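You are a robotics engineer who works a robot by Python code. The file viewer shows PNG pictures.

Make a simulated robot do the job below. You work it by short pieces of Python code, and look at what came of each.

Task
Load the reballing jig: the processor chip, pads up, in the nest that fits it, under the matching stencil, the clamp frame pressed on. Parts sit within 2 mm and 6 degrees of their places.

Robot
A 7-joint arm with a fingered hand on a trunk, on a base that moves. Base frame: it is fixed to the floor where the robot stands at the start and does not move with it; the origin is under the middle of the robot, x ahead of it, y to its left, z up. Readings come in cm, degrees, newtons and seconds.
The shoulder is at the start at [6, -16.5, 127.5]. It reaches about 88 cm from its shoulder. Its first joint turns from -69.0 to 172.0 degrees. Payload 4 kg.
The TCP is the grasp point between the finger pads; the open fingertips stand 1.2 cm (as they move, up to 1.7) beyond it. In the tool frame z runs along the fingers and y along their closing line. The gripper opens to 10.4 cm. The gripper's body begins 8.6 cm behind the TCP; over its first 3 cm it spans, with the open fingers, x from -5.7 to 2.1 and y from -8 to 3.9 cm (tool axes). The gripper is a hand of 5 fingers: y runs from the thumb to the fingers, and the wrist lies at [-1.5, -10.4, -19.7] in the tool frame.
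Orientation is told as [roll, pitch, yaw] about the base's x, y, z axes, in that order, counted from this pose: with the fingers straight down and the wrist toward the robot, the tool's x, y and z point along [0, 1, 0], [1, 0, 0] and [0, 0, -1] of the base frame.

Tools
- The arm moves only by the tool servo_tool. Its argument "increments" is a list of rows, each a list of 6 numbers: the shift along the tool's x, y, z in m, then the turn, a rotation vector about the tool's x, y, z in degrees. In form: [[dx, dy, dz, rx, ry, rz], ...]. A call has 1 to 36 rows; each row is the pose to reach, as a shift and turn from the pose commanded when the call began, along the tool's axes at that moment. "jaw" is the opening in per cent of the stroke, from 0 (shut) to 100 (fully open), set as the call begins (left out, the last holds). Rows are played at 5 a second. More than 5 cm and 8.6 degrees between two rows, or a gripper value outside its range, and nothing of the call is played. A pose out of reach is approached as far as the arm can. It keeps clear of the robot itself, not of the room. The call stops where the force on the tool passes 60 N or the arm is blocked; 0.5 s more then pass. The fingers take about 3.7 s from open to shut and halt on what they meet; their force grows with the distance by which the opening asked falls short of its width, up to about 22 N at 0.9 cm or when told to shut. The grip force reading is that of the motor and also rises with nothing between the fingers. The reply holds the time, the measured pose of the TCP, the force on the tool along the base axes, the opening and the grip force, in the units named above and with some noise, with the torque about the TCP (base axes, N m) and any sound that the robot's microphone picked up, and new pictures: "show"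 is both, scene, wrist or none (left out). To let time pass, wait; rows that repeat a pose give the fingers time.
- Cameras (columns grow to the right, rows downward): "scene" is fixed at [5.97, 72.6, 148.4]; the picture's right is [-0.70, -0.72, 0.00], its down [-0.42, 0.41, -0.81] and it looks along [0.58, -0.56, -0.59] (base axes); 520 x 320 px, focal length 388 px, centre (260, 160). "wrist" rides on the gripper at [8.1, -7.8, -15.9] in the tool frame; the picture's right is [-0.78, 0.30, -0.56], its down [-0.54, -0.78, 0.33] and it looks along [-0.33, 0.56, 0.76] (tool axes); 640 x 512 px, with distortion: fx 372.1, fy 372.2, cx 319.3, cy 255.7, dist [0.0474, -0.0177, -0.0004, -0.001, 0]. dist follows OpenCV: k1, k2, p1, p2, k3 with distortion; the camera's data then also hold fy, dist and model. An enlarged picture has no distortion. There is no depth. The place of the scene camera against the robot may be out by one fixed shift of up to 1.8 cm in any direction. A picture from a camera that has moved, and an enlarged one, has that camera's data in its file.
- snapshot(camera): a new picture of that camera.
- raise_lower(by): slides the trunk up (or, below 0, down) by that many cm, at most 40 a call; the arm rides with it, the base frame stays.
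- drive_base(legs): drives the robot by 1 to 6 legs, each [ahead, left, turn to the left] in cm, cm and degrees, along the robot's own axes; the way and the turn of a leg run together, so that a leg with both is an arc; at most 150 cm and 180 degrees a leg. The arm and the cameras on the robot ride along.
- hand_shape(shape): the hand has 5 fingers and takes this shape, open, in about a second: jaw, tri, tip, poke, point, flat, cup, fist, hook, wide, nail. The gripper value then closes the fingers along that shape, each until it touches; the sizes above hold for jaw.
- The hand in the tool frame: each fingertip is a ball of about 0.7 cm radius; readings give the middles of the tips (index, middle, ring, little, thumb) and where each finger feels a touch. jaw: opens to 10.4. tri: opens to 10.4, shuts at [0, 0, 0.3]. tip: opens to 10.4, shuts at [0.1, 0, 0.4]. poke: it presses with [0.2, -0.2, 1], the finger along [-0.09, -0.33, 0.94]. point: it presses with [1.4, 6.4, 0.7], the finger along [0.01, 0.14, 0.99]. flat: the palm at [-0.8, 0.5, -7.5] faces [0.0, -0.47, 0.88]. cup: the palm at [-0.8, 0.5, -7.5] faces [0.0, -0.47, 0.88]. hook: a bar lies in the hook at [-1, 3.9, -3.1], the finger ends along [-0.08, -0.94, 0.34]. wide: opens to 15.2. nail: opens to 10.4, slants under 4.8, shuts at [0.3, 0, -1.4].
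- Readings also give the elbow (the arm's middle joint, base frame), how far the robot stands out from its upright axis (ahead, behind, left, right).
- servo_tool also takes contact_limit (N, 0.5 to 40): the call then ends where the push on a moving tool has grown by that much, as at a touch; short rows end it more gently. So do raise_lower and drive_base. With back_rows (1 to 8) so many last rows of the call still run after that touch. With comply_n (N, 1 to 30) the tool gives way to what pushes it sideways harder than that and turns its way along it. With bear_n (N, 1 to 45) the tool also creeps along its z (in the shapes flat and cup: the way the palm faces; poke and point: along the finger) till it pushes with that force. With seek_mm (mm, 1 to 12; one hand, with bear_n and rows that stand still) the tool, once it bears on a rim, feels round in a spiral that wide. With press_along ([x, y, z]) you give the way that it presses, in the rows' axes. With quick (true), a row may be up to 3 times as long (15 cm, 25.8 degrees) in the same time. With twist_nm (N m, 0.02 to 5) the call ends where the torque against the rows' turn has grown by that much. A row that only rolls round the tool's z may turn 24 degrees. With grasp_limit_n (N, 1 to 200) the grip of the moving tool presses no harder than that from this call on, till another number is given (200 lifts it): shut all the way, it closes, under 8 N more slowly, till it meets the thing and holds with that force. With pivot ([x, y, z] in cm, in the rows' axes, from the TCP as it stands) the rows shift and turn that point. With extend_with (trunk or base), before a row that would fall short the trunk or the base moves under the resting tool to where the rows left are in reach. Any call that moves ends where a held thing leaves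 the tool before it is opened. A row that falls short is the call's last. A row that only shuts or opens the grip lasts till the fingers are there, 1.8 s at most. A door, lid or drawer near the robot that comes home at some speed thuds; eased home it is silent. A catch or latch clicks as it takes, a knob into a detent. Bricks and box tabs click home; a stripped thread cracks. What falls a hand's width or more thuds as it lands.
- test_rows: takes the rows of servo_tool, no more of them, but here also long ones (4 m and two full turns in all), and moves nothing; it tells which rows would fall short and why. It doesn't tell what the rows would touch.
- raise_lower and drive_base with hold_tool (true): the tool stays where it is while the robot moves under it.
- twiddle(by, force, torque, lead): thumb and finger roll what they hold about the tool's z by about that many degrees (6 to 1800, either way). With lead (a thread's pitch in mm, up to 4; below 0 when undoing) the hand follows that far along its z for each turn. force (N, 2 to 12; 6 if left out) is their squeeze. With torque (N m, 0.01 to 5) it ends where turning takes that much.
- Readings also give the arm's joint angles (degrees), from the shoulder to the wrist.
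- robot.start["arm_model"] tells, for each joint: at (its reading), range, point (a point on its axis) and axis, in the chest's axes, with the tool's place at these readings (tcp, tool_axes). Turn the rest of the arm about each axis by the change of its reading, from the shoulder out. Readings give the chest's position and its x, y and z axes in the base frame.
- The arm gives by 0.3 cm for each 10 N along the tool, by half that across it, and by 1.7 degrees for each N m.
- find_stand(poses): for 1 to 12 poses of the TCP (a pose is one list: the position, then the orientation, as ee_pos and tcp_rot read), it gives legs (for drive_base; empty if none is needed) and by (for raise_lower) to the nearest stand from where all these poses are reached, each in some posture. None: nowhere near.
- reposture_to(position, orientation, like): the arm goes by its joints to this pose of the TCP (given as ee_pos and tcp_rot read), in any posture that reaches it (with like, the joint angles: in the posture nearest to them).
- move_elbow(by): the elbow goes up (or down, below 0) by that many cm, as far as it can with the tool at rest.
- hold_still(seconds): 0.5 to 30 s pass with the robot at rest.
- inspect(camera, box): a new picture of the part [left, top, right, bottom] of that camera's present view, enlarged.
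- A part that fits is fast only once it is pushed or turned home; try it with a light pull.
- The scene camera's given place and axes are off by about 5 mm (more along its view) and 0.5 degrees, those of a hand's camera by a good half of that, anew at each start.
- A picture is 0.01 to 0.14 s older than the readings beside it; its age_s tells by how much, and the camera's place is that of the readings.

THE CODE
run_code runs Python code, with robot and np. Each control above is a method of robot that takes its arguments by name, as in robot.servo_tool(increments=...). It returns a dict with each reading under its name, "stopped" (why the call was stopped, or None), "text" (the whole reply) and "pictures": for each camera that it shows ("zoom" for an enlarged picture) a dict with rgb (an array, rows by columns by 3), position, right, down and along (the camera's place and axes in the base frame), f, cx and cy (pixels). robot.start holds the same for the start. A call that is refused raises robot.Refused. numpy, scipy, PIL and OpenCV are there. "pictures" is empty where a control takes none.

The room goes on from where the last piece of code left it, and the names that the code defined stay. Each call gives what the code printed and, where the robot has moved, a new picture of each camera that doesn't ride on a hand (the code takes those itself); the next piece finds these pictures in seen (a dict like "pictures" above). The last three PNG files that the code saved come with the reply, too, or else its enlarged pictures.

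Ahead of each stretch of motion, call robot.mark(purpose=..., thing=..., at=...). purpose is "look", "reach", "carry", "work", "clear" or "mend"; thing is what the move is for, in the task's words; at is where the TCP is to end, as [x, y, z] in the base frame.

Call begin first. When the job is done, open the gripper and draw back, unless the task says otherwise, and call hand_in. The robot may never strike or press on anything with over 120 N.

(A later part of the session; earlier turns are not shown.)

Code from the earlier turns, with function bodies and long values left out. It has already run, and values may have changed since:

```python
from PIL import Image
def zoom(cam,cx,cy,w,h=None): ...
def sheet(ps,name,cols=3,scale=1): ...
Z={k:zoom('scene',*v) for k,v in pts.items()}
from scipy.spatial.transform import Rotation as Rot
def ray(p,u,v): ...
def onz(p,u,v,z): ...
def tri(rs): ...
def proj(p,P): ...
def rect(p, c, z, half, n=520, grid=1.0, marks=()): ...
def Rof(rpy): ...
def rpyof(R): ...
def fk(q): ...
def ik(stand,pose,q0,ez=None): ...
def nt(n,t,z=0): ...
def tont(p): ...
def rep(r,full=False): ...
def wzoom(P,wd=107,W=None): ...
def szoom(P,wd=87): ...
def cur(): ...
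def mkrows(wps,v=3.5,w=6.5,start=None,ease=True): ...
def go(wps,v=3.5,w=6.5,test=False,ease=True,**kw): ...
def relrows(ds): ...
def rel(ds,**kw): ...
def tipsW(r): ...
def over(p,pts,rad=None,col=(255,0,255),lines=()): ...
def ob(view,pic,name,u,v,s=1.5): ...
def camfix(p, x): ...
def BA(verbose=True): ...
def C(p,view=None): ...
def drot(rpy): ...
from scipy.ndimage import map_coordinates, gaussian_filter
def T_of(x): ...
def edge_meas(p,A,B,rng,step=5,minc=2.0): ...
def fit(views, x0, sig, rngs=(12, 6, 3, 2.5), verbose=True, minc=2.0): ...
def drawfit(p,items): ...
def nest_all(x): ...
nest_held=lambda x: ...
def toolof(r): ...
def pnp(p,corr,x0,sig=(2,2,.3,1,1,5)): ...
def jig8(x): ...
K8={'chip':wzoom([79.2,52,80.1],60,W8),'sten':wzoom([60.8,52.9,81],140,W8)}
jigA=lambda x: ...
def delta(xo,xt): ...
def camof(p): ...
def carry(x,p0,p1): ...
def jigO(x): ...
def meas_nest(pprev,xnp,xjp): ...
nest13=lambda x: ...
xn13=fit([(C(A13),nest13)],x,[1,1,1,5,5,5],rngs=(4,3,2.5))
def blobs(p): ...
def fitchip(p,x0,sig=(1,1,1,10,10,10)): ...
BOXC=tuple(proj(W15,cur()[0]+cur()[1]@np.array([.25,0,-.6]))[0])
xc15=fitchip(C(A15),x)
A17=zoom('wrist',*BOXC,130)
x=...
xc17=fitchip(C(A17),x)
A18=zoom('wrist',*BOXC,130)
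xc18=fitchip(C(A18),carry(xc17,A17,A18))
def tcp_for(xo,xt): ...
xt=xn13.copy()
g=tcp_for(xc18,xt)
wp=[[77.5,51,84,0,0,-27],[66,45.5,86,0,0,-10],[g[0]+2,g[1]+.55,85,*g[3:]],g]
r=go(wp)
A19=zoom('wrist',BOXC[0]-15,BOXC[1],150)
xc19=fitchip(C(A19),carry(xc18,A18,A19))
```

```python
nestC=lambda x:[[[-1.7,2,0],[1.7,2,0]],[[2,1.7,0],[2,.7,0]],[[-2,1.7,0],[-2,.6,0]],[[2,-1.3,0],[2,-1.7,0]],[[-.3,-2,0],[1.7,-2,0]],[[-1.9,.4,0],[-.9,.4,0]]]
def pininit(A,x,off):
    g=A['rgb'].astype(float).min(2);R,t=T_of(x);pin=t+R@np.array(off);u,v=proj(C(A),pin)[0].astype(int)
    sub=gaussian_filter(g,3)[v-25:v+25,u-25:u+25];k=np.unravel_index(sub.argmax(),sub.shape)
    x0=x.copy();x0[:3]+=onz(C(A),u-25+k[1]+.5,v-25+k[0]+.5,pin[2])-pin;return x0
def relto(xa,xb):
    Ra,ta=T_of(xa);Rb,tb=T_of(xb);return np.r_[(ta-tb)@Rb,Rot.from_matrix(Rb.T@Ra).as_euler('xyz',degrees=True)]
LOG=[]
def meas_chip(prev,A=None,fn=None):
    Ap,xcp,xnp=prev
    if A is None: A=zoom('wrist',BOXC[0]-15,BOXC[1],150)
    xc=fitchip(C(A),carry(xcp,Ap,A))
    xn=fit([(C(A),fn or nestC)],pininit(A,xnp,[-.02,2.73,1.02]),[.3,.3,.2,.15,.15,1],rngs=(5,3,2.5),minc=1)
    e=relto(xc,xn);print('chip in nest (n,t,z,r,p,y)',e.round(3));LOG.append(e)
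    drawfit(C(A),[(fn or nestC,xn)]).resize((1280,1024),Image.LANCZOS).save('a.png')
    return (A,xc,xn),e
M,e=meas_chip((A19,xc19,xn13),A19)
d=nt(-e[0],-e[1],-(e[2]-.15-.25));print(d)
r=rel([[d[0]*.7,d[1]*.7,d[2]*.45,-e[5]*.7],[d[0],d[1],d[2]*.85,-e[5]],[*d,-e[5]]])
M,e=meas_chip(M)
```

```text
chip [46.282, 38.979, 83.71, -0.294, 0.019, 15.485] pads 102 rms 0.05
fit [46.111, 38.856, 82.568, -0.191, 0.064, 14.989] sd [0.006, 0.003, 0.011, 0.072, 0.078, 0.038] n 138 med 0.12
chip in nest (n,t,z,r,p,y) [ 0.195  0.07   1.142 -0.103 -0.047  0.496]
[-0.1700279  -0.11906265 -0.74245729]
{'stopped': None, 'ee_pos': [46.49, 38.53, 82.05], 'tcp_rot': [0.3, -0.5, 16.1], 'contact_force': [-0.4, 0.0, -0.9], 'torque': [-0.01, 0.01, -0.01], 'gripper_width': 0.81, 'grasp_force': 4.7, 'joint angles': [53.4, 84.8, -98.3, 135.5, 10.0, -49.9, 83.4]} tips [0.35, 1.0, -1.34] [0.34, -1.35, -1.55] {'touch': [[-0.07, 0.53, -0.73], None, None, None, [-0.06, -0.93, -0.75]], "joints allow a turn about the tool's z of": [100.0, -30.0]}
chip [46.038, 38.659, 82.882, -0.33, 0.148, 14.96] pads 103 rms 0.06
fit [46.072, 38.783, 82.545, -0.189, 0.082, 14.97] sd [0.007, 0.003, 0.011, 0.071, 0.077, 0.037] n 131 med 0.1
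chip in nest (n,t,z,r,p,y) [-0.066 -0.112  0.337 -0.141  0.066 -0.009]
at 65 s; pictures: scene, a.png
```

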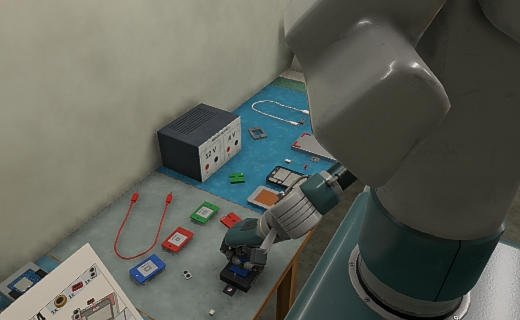

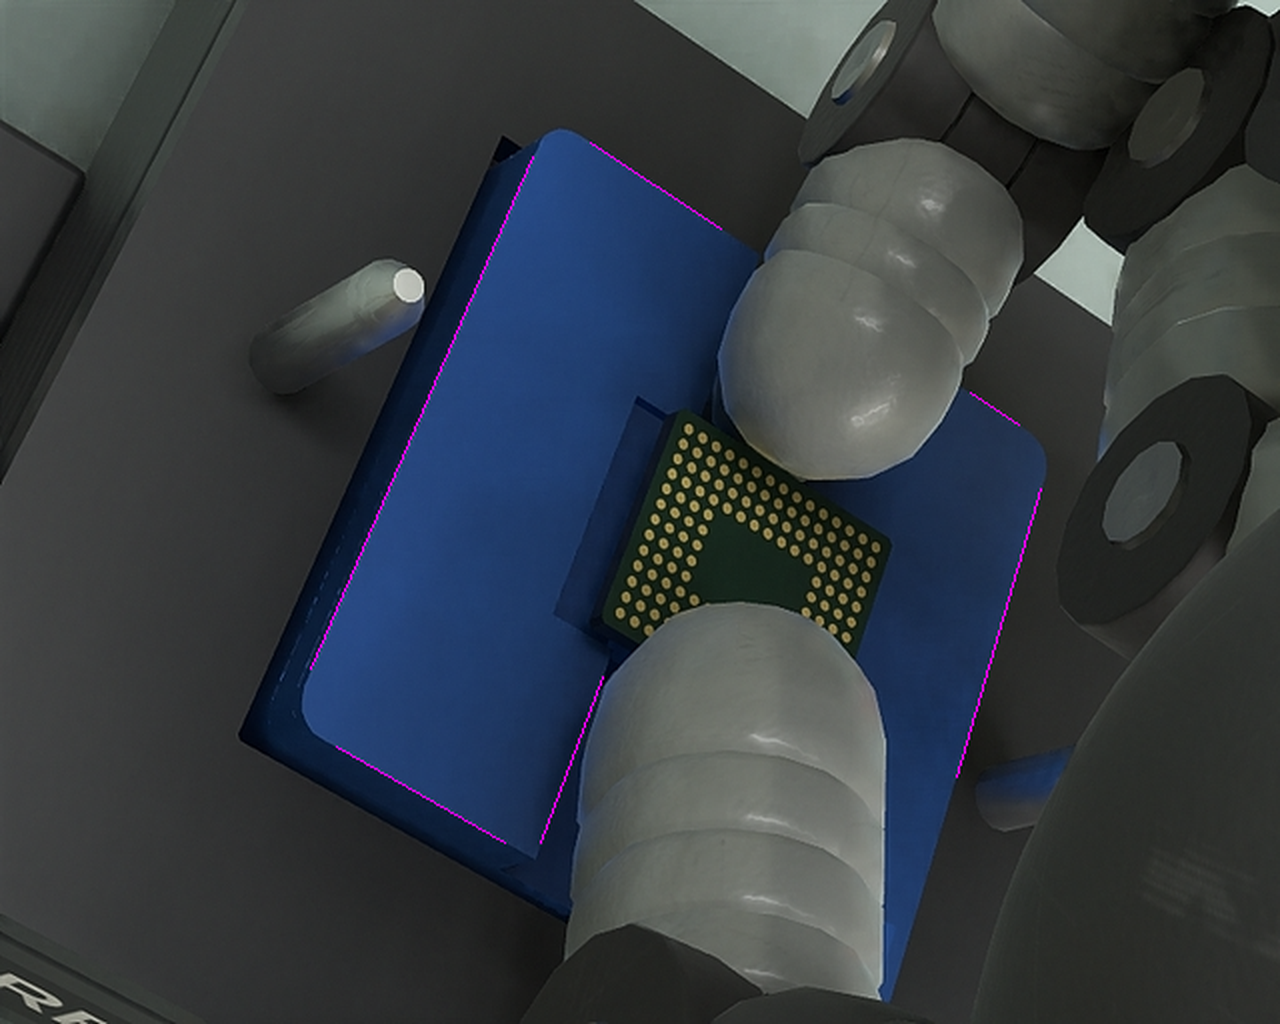

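```python
r=rel([nt(.04,.065,-.1)])
M,e=meas_chip(M)
```

```text
{'stopped': None, 'ee_pos': [46.47, 38.59, 81.91], 'tcp_rot': [0.3, -0.5, 16.1], 'contact_force': [0.3, 0.2, -0.3], 'torque': [0.0, -0.01, 0.02], 'gripper_width': 0.81, 'grasp_force': 4.6, 'joint angles': [53.4, 84.4, -98.2, 135.4, 9.9, -50.2, 83.6]} tips [0.35, 1.0, -1.34] [0.34, -1.35, -1.55] {'touch': [[-0.12, 0.41, -0.65], None, None, None, [-0.13, -0.91, -0.65]], "joints allow a turn about the tool's z of": [100.0, -30.0]}
chip [45.99, 38.789, 82.902, -0.434, 0.179, 15.063] pads 102 rms 0.06
fit [45.988, 38.777, 82.65, -0.304, 0.048, 15.03] sd [0.007, 0.003, 0.011, 0.071, 0.08, 0.038] n 130 med 0.07
chip in nest (n,t,z,r,p,y) [ 0.004  0.01   0.253 -0.13   0.13   0.034]
at 65 s; pictures: scene, a.png
```

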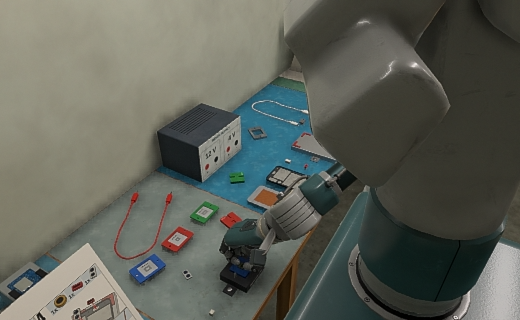

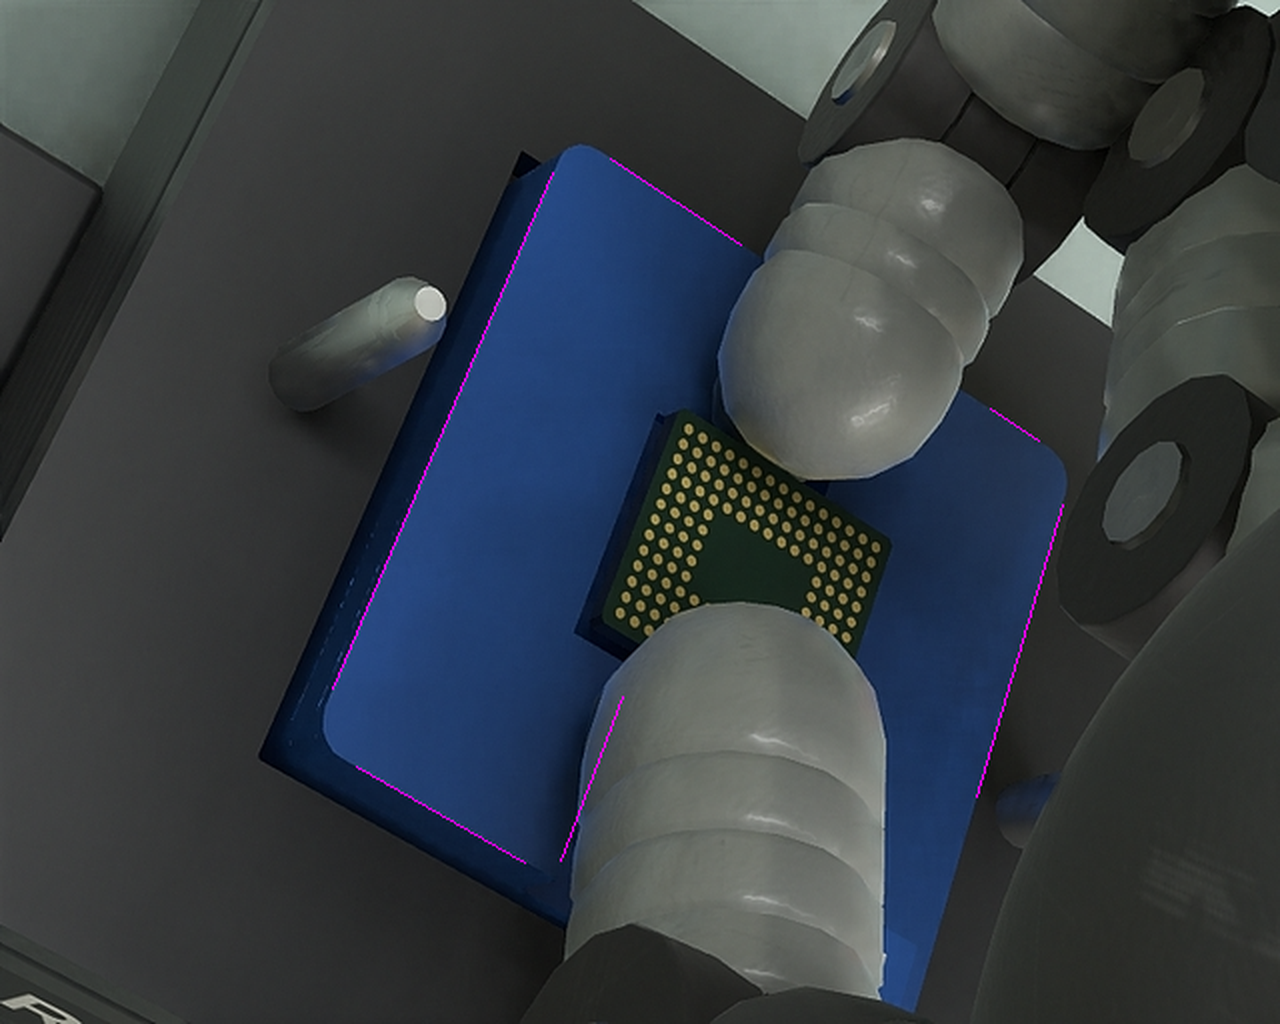

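```python
r=rel([nt(-.005,-.012,-.13)])
M,e=meas_chip(M,fn=lambda x:nestC(x)[:5])
```

```text
{'stopped': None, 'ee_pos': [46.61, 38.62, 81.83], 'tcp_rot': [0.3, -0.6, 16.1], 'contact_force': [0.9, -0.3, 1.9], 'torque': [-0.01, -0.02, 0.01], 'gripper_width': 0.81, 'grasp_force': 5.0, 'joint angles': [53.2, 84.2, -98.3, 135.3, 9.5, -50.3, 83.8]} tips [0.35, 1.0, -1.34] [0.34, -1.35, -1.55] {'touch': [[0.08, 0.75, -0.67], None, None, None, [-0.09, -0.93, -0.69]], "joints allow a turn about the tool's z of": [100.0, -30.0]}
chip [46.162, 38.966, 82.785, 0.051, -0.516, 15.16] pads 105 rms 0.06
fit [46.187, 38.879, 82.63, -0.3, -0.01, 14.99] sd [0.007, 0.004, 0.011, 0.073, 0.08, 0.039] n 117 med 0.06
chip in nest (n,t,z,r,p,y) [-0.002  0.089  0.156  0.351 -0.507  0.168]
at 66 s; pictures: scene, a.png
```

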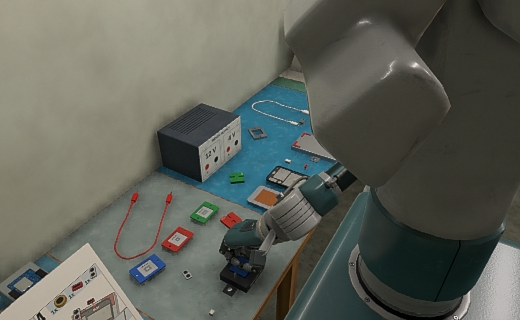

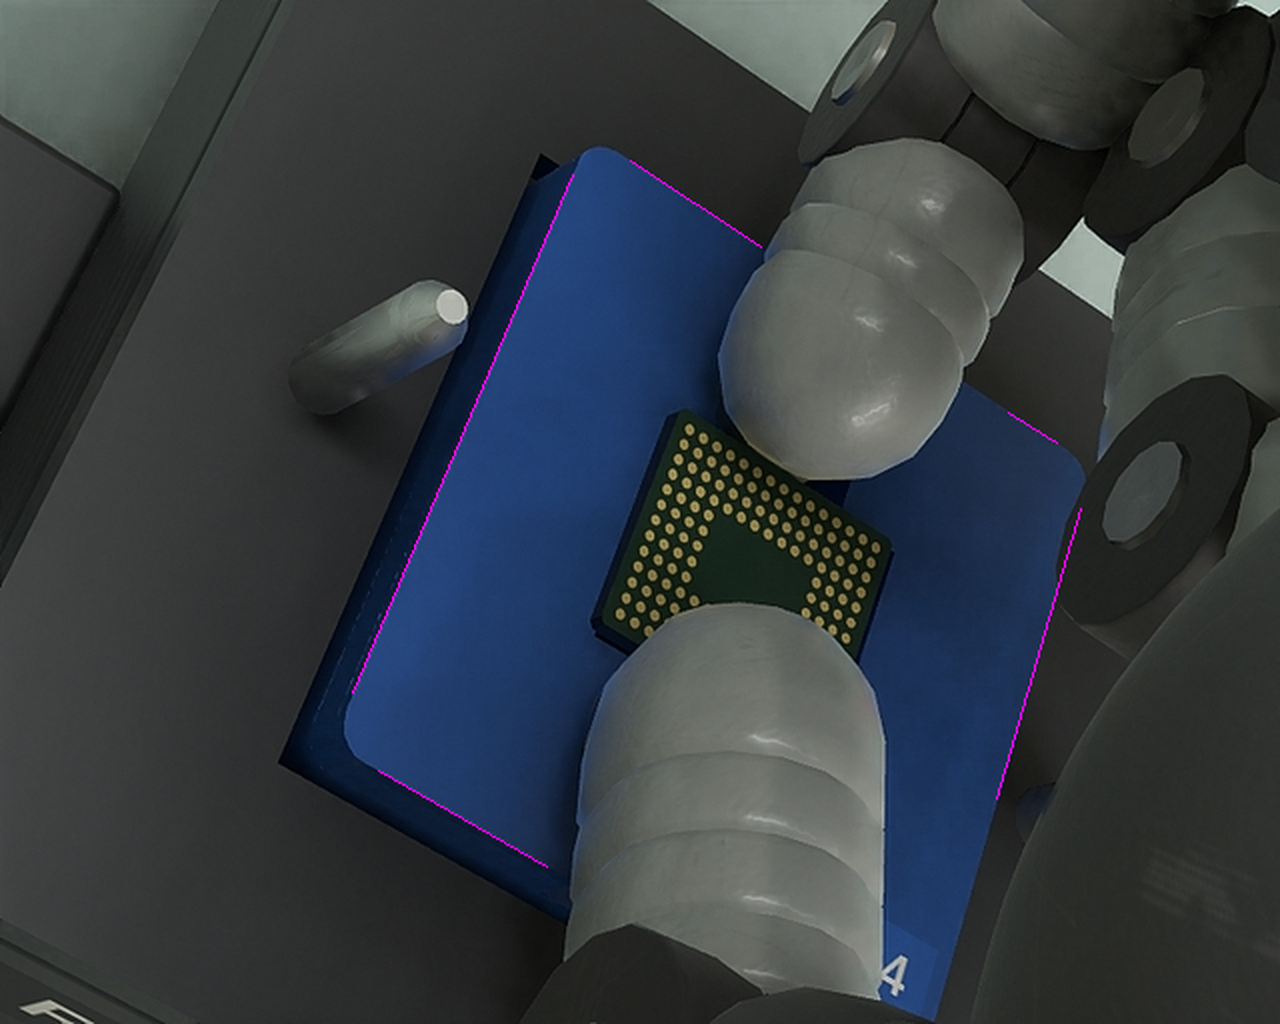

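```python
nestC5=lambda x:nestC(x)[:5]
r=rel([nt(0,-.075,0)])
M,e=meas_chip(M,fn=nestC5)
```

```text
{'stopped': None, 'ee_pos': [46.58, 38.57, 81.83], 'tcp_rot': [0.3, -0.6, 16.1], 'contact_force': [-0.2, -0.1, 1.3], 'torque': [0.01, 0.0, 0.0], 'gripper_width': 0.81, 'grasp_force': 5.2, 'joint angles': [53.2, 84.3, -98.3, 135.3, 9.4, -50.1, 83.9]} tips [0.35, 1.0, -1.34] [0.34, -1.35, -1.55] {'touch': [[0.09, 0.55, -0.75], None, None, None, [-0.1, -0.92, -0.71]], "joints allow a turn about the tool's z of": [100.0, -30.0]}
chip [46.016, 38.974, 82.838, -0.204, -0.408, 15.198] pads 105 rms 0.06
fit [46.063, 38.924, 82.675, -0.303, 0.03, 15.047] sd [0.007, 0.003, 0.011, 0.073, 0.08, 0.039] n 119 med 0.06
chip in nest (n,t,z,r,p,y) [-0.032  0.06   0.163  0.099 -0.439  0.149]
at 66 s; pictures: scene, a.png
```

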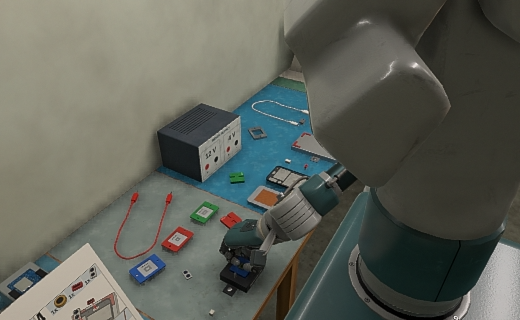

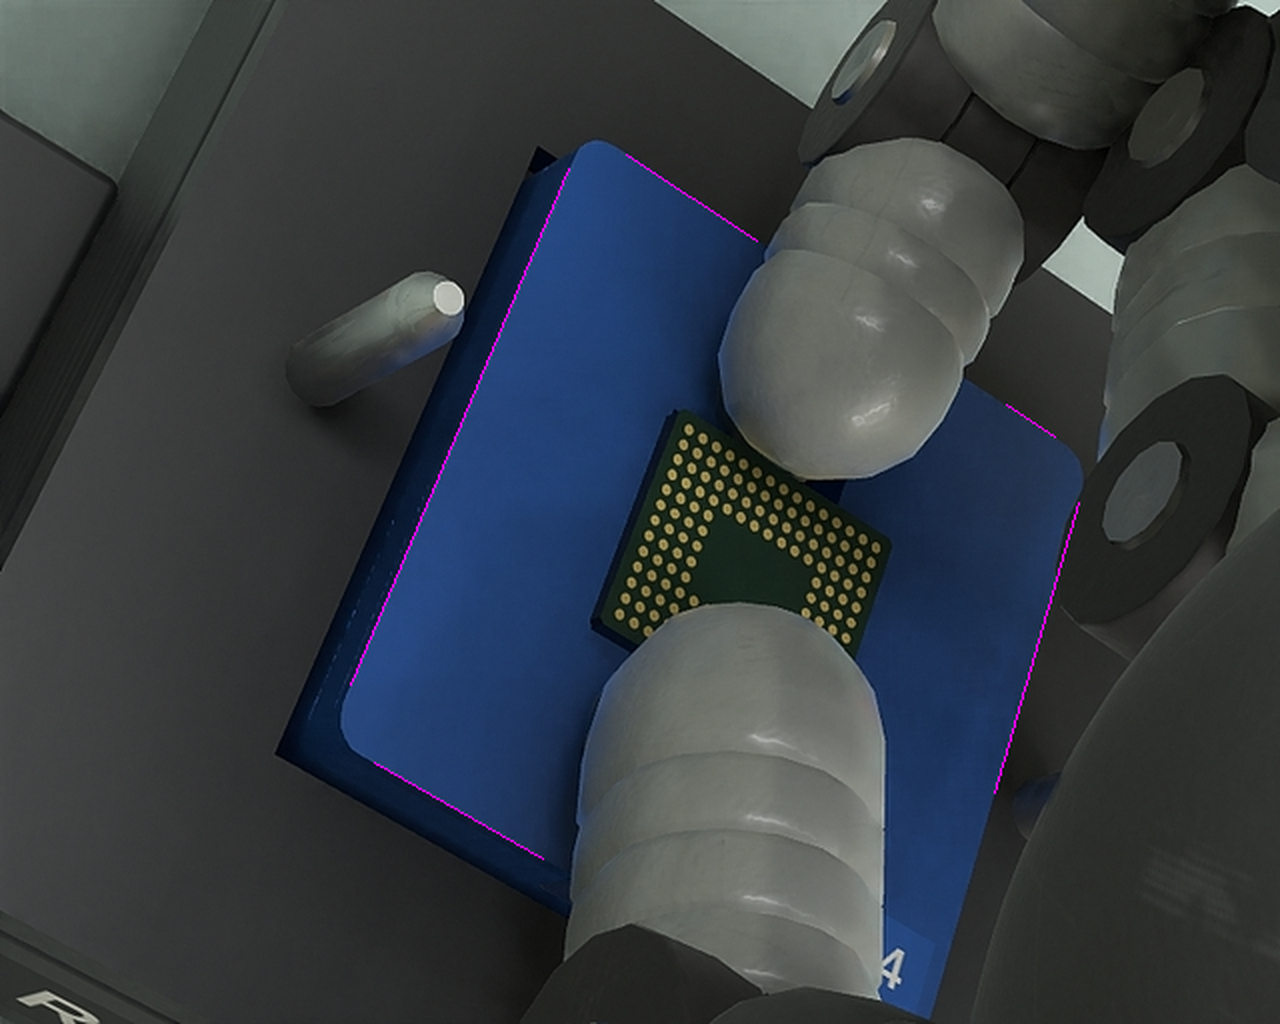

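```python
r=rel([nt(.028,-.055,0)])
M,e=meas_chip(M,fn=nestC5)
```

```text
{'stopped': None, 'ee_pos': [46.51, 38.49, 81.89], 'tcp_rot': [0.3, -0.6, 16.1], 'contact_force': [-0.3, -0.7, 1.7], 'torque': [0.0, 0.0, 0.01], 'gripper_width': 0.81, 'grasp_force': 5.3, 'joint angles': [53.2, 84.6, -98.3, 135.2, 9.5, -49.8, 83.8]} tips [0.35, 1.0, -1.34] [0.34, -1.35, -1.55] {'touch': [[-0.04, 0.62, -0.78], None, None, None, [-0.06, -0.98, -0.65]], "joints allow a turn about the tool's z of": [100.0, -30.0]}
chip [46.042, 38.744, 82.728, -0.871, -0.543, 15.185] pads 106 rms 0.05
fit [46.077, 38.809, 82.569, -0.258, -0.005, 15.062] sd [0.007, 0.003, 0.011, 0.072, 0.08, 0.037] n 125 med 0.06
chip in nest (n,t,z,r,p,y) [-0.051 -0.054  0.158 -0.613 -0.539  0.12 ]
at 67 s; pictures: scene, a.png
```

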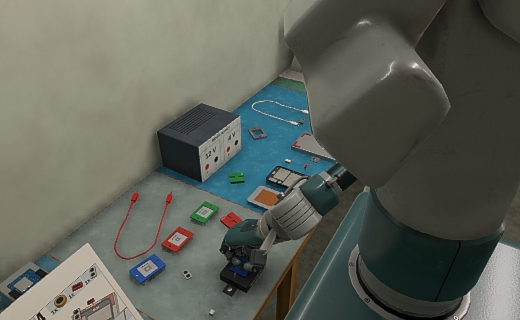

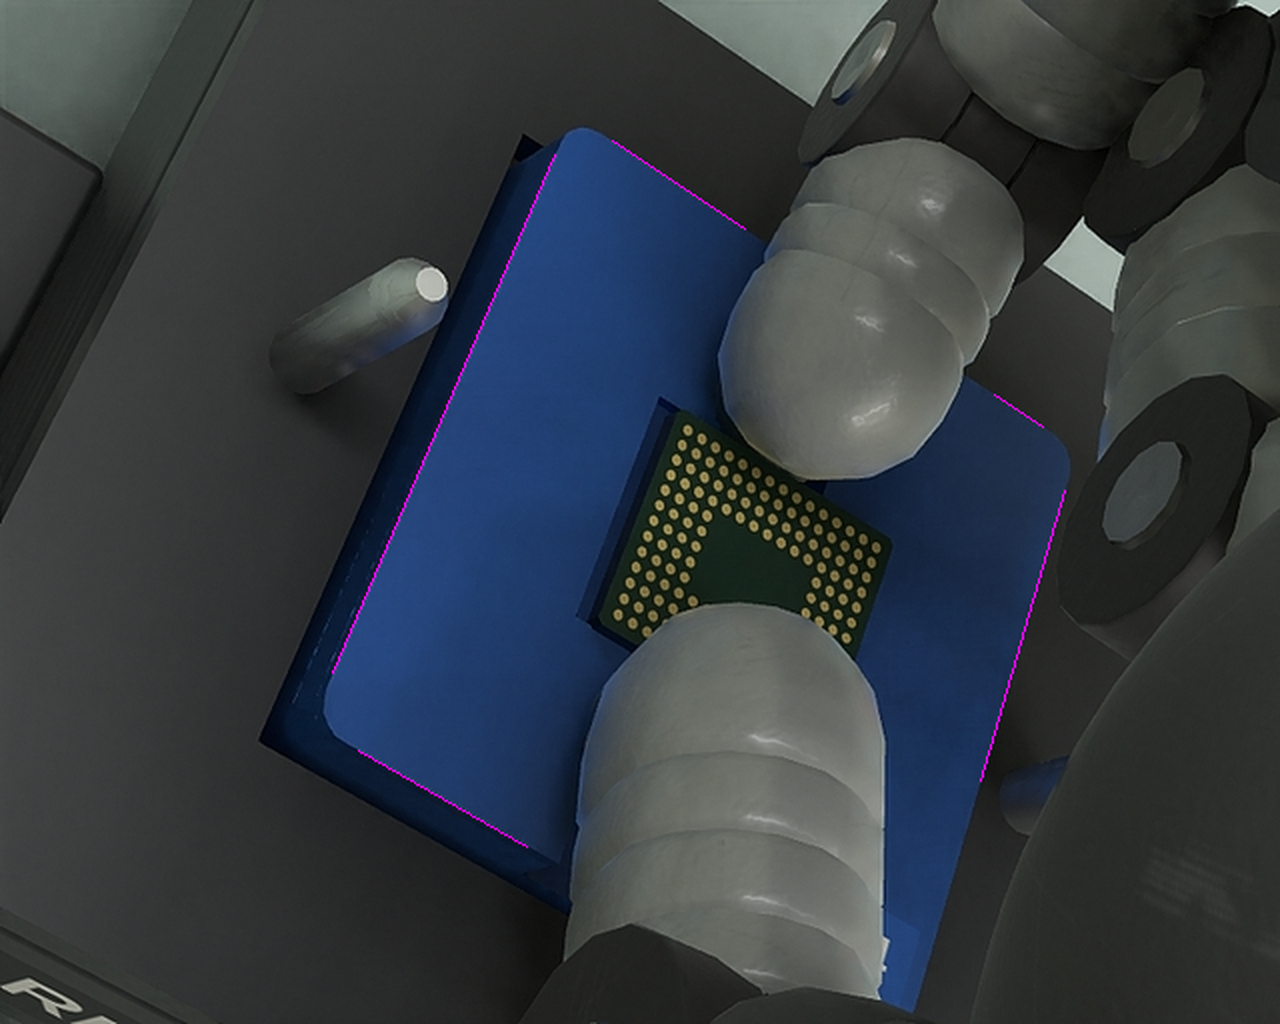

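```python
r=rel([nt(.045,.052,0)])
M,e=meas_chip(M,fn=nestC5)
```

```text
{'stopped': None, 'ee_pos': [46.39, 38.5, 81.84], 'tcp_rot': [0.3, -0.6, 16.1], 'contact_force': [0.7, -0.4, 0.9], 'torque': [0.02, -0.01, 0.03], 'gripper_width': 0.81, 'grasp_force': 5.4, 'joint angles': [53.2, 84.3, -98.2, 135.2, 9.6, -50.1, 83.8]} tips [0.35, 1.0, -1.34] [0.34, -1.35, -1.55] {'touch': [[0.17, 0.71, -0.62], None, None, None, [-0.12, -0.89, -0.73]], "joints allow a turn about the tool's z of": [100.0, -30.0]}
chip [46.039, 38.912, 82.636, -0.744, -0.898, 15.241] pads 106 rms 0.05
fit [46.055, 38.908, 82.481, -0.327, 0.043, 15.025] sd [0.007, 0.003, 0.011, 0.071, 0.08, 0.038] n 125 med 0.06
chip in nest (n,t,z,r,p,y) [-0.015  0.007  0.155 -0.418 -0.942  0.21 ]
at 67 s; pictures: scene, a.png
```

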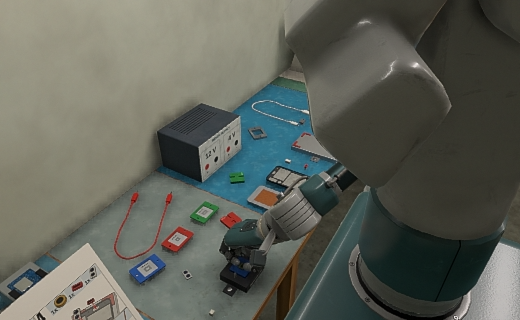

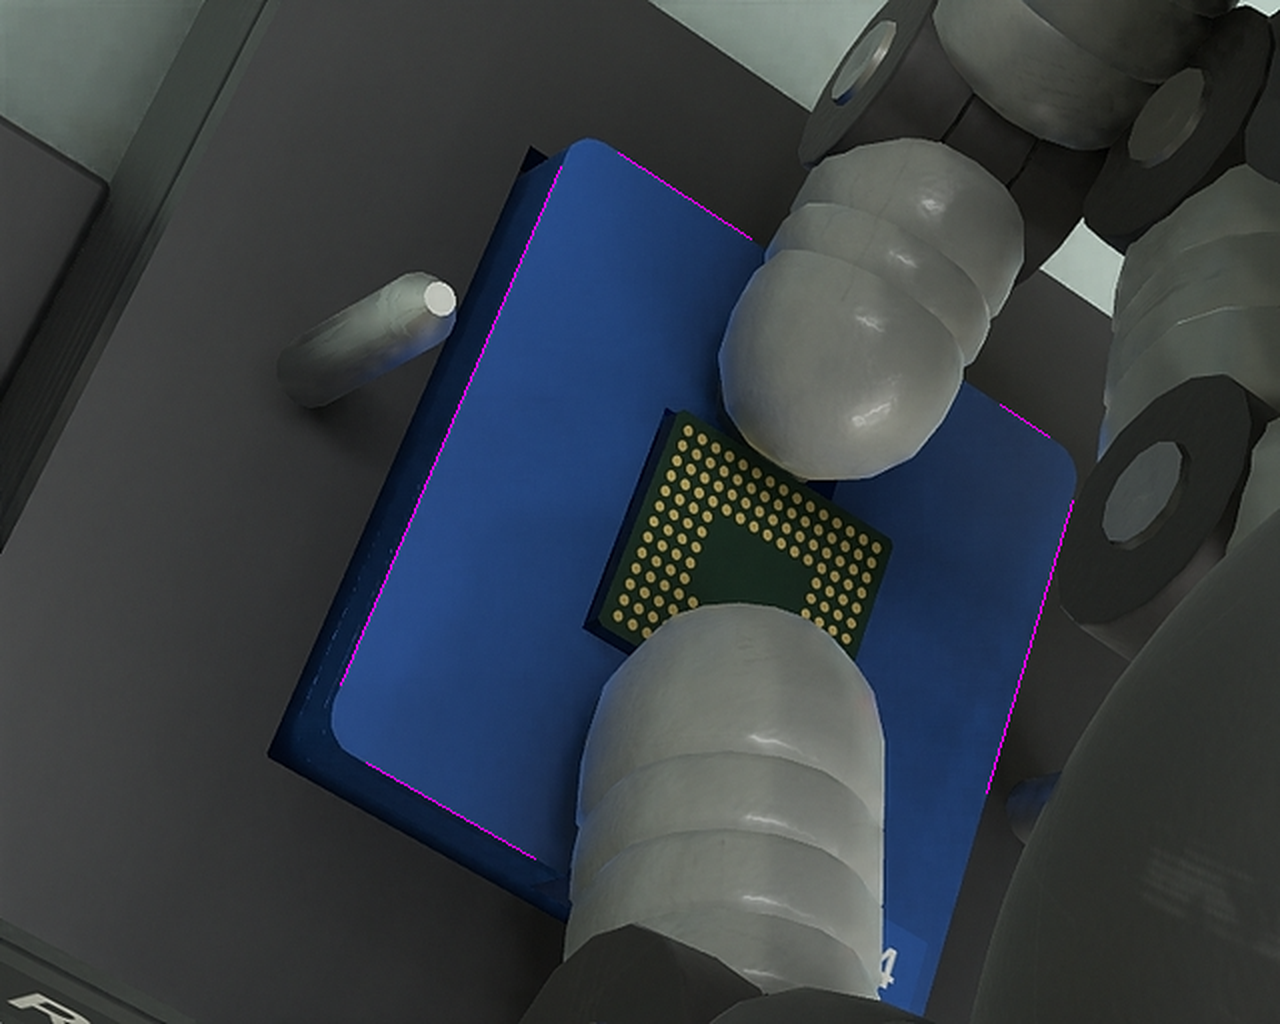

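```python
robot.mark(purpose='clear',thing='processor chip',at=[46.5,38.5,84.5])
r=rep(robot.servo_tool(increments=[[0,0,0,0,0,0]],jaw=16));print(r['fingertips'])
A=zoom('wrist',BOXC[0]-15,BOXC[1],150);A20=A
Image.fromarray(A['rgb']).resize((1280,1024),Image.LANCZOS).save('a.png')
```

```text
{'stopped': None, 'ee_pos': [46.41, 38.47, 81.8], 'tcp_rot': [0.3, -0.6, 16.1], 'contact_force': [-0.5, 0.7, 0.9], 'torque': [-0.03, -0.05, -0.01], 'gripper_width': 1.78, 'grasp_force': 0.0, 'joint angles': [53.1, 84.3, -98.2, 135.1, 9.6, -50.0, 83.7]} tips [0.39, 1.48, -1.3] [0.27, -1.88, -1.52] {'mean force': [-0.11, 0.01, 0.96], 'touch': [[0.76, 1.0, -0.73], None, None, None, None], "joints allow a turn about the tool's z of": [100.0, -30.0]}
[[0.39, 1.48, -1.3], [-0.89, -0.3, -5.69], [-2.46, -0.59, -6.48], [-3.7, -0.66, -6.91], [0.27, -1.88, -1.52]]
at 68 s; pictures: scene, a.png
```

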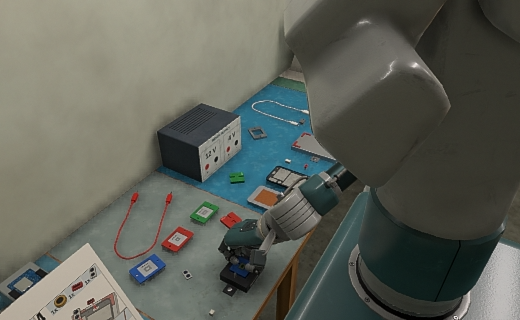

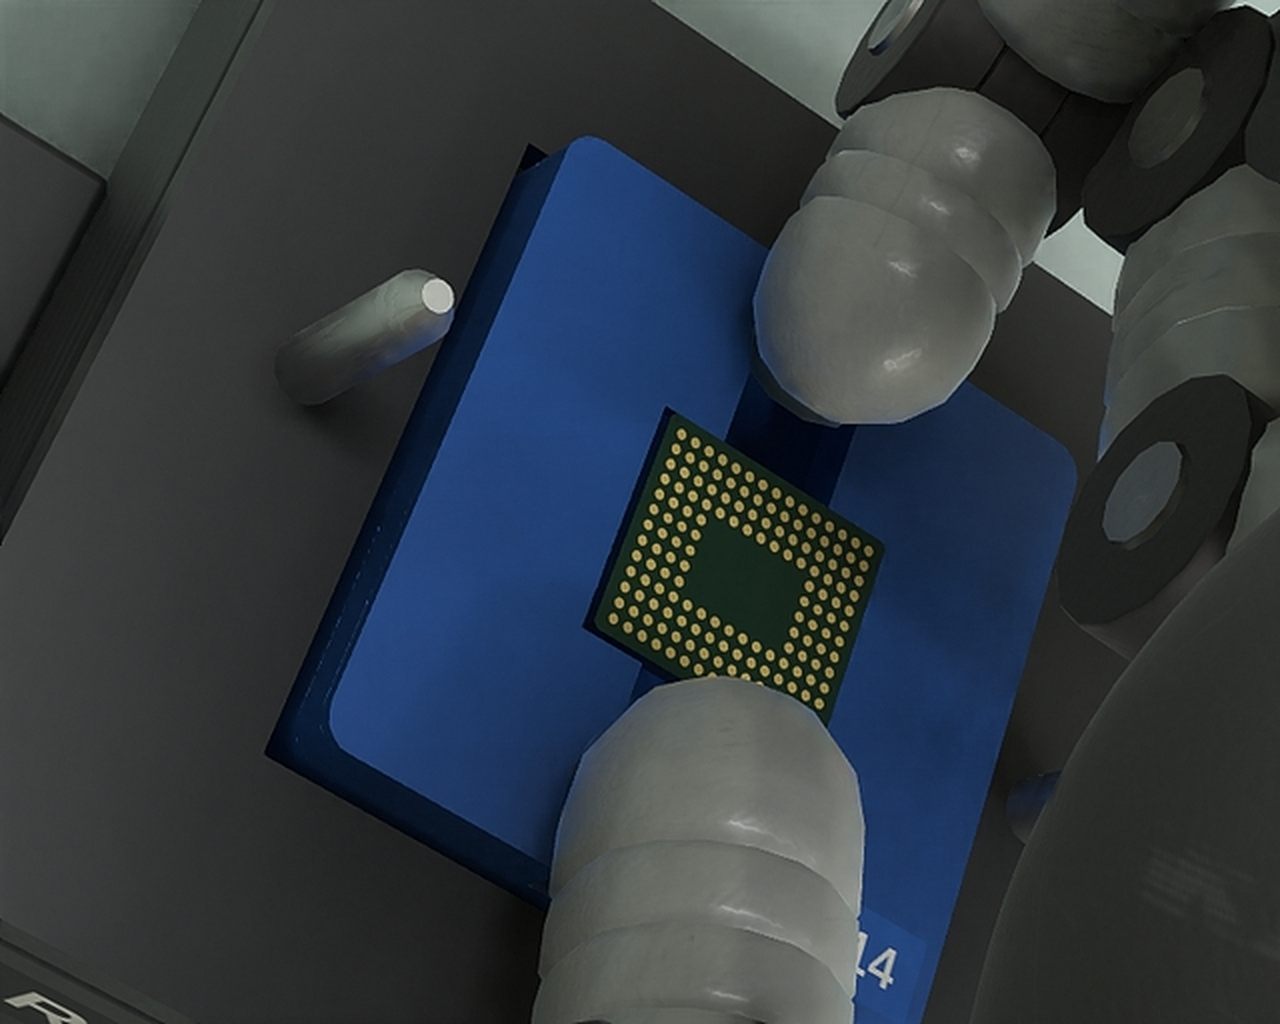

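```python
x=pnp(C(A20),[([.6,.7,0],(681/2,434/2)),([.6,-.7,0],(868/2,551/2)),([-.6,-.7,0],(819/2,703/2)),([-.6,.7,0],(613/2,619/2))],M[1],sig=(1,1,1,10,10,10))
xc20=fitchip(C(A20),x);xn20=fit([(C(A20),nestC5)],pininit(A20,M[2],[-.02,2.73,1.02]),[.3,.3,.2,.15,.15,1],rngs=(5,3,2.5),minc=1)
print(relto(xc20,xn20).round(3))
xs=pnp(C(K8['sten']),[([0,2.7,0],(833.5-640,111)),([0,-2.7,0],(1075.5-640,365.5)),([1.7,1.7,0],(943-640,129)),([1.7,-1.7,0],(1088-640,286)),([-1.7,-1.7,0],(972-640,357)),([-1.7,1.7,0],(813-640,193))],[61,53,81.1,0,0,2],sig=(2,2,1,.3,.3,5))
sheet([rect(C(K8['sten']),xs,xs[2],4.5,n=800),rect(C(Z['sb']),xs,xs[2],4.5,n=800)],'a.png',cols=2)
im=Image.fromarray(np.clip((K8['sten']['rgb']/255.)**.55*255,0,255).astype('uint8')).resize((1280,1024),Image.LANCZOS);im.save('b.png')
```

```text
pnp [46.74 38.54 81.5  -9.41  1.49 15.01] 4.7
chip [46.735, 38.544, 81.523, -9.364, 0.137, 15.34] pads 47 rms 0.41
fit [46.055, 38.908, 82.488, -0.313, 0.026, 15.008] sd [0.007, 0.003, 0.011, 0.071, 0.08, 0.038] n 125 med 0.05
[ 0.563 -0.523 -0.968 -9.051  0.108  0.332]
pnp [ 6.113e+01  5.305e+01  8.109e+01 -3.000e-02  2.400e-01  2.450e+00] 1.4
at 68 s; pictures: a.png, b.png
```

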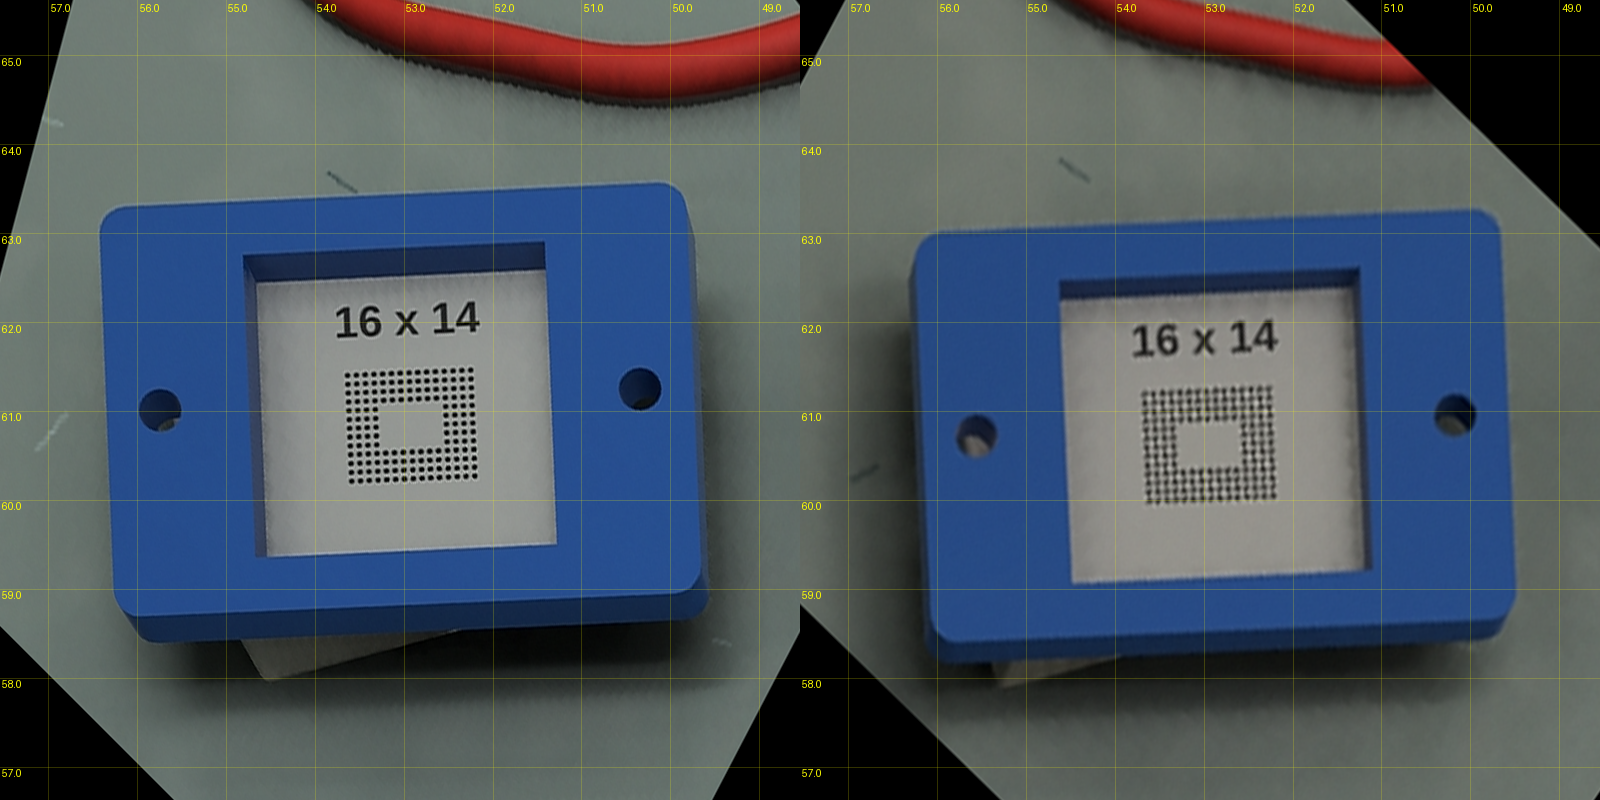

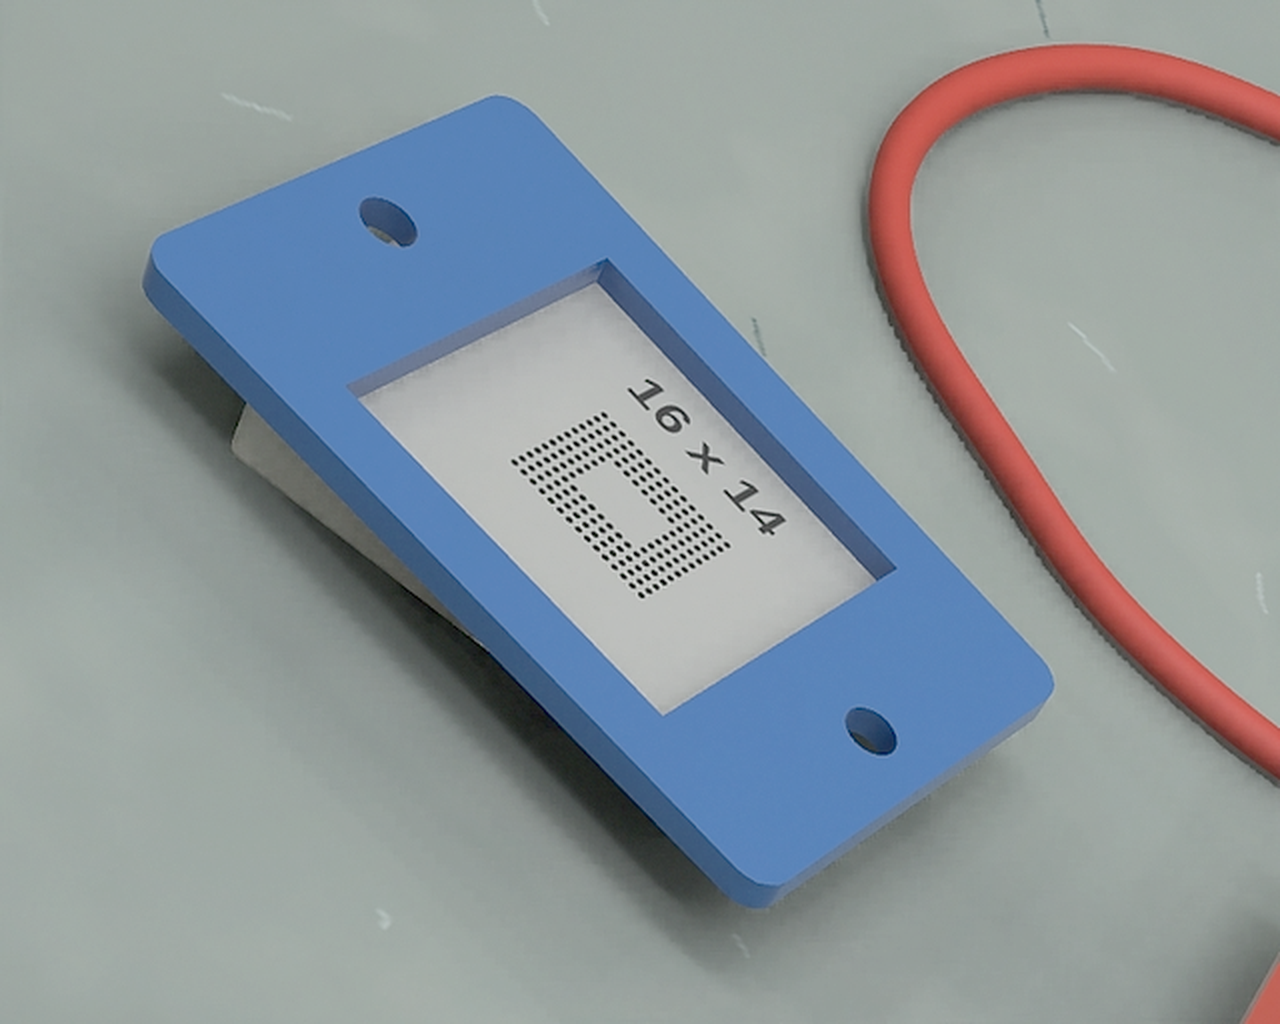

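```python
x=pnp(C(A20),[([.6,.7,0],(681/2,434/2)),([.6,-.7,0],(868/2,551/2)),([-.5,-.7,0],(819/2,703/2)),([-.6,.7,0],(613/2,619/2))],M[1],sig=(1,1,1,10,10,10))
xc20=fitchip(C(A20),x);e=relto(xc20,xn20);print(e.round(3))
if e[2]<.08 and np.abs(e[3:5]).max()<1:
    r=go([[46.45,38.55,83.2,0.3,-.6,16.1],[46.8,39.5,85.2,0,-.6,16],[*nt(57.5,29.5,86.5),0,-.6,14]],v=2.5)
    robot.mark(purpose='reach',thing='matching stencil (blue, 16 x 14)',at=[61.1,53.05,81.35])
    r=rep(robot.hand_shape(shape='tri'))
    W21=robot.snapshot(camera='wrist')['pictures']['wrist']
    Image.fromarray(W21['rgb']).resize((1280,1024),Image.LANCZOS).save('a.png')
    J21=wzoom([46.05,38.9,82.5],150,W21);K21=wzoom([61.1,53,81.1],170,W21)
    sheet([J21,K21],'b.png',cols=2)
```

```text
pnp [46.41 38.71 82.   -4.58  0.31 15.47] 2.6
chip [46.045, 38.897, 82.557, -0.158, 0.02, 15.389] pads 146 rms 0.07
[-0.012 -0.009  0.069  0.155 -0.008  0.381]
{'stopped': None, 'ee_pos': [47.89, 43.74, 86.44], 'tcp_rot': [0.2, -0.6, 14.2], 'contact_force': [-0.3, 0.3, 0.7], 'torque': [0.0, -0.04, 0.0], 'gripper_width': 1.7, 'grasp_force': 0.1, 'joint angles': [62.3, 76.8, -95.9, 139.7, 20.9, -64.2, 82.3]} tips [0.35, 1.55, -1.36] [0.29, -1.64, -1.54] {"joints allow a turn about the tool's z of": [90.0, -250.0]}
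{'stopped': None, 'ee_pos': [47.86, 43.74, 86.47], 'tcp_rot': [0.2, -0.6, 14.1], 'contact_force': [-0.7, -0.7, 0.3], 'torque': [0.04, 0.01, -0.04], 'gripper_width': 9.85, 'grasp_force': 0.0, 'joint angles': [62.2, 76.8, -95.9, 139.8, 20.9, -64.4, 82.3]} tips [0.87, 5.65, 0.3] [0.18, -5.81, 0.21] {}
at 71 s; pictures: scene, a.png, b.png
```

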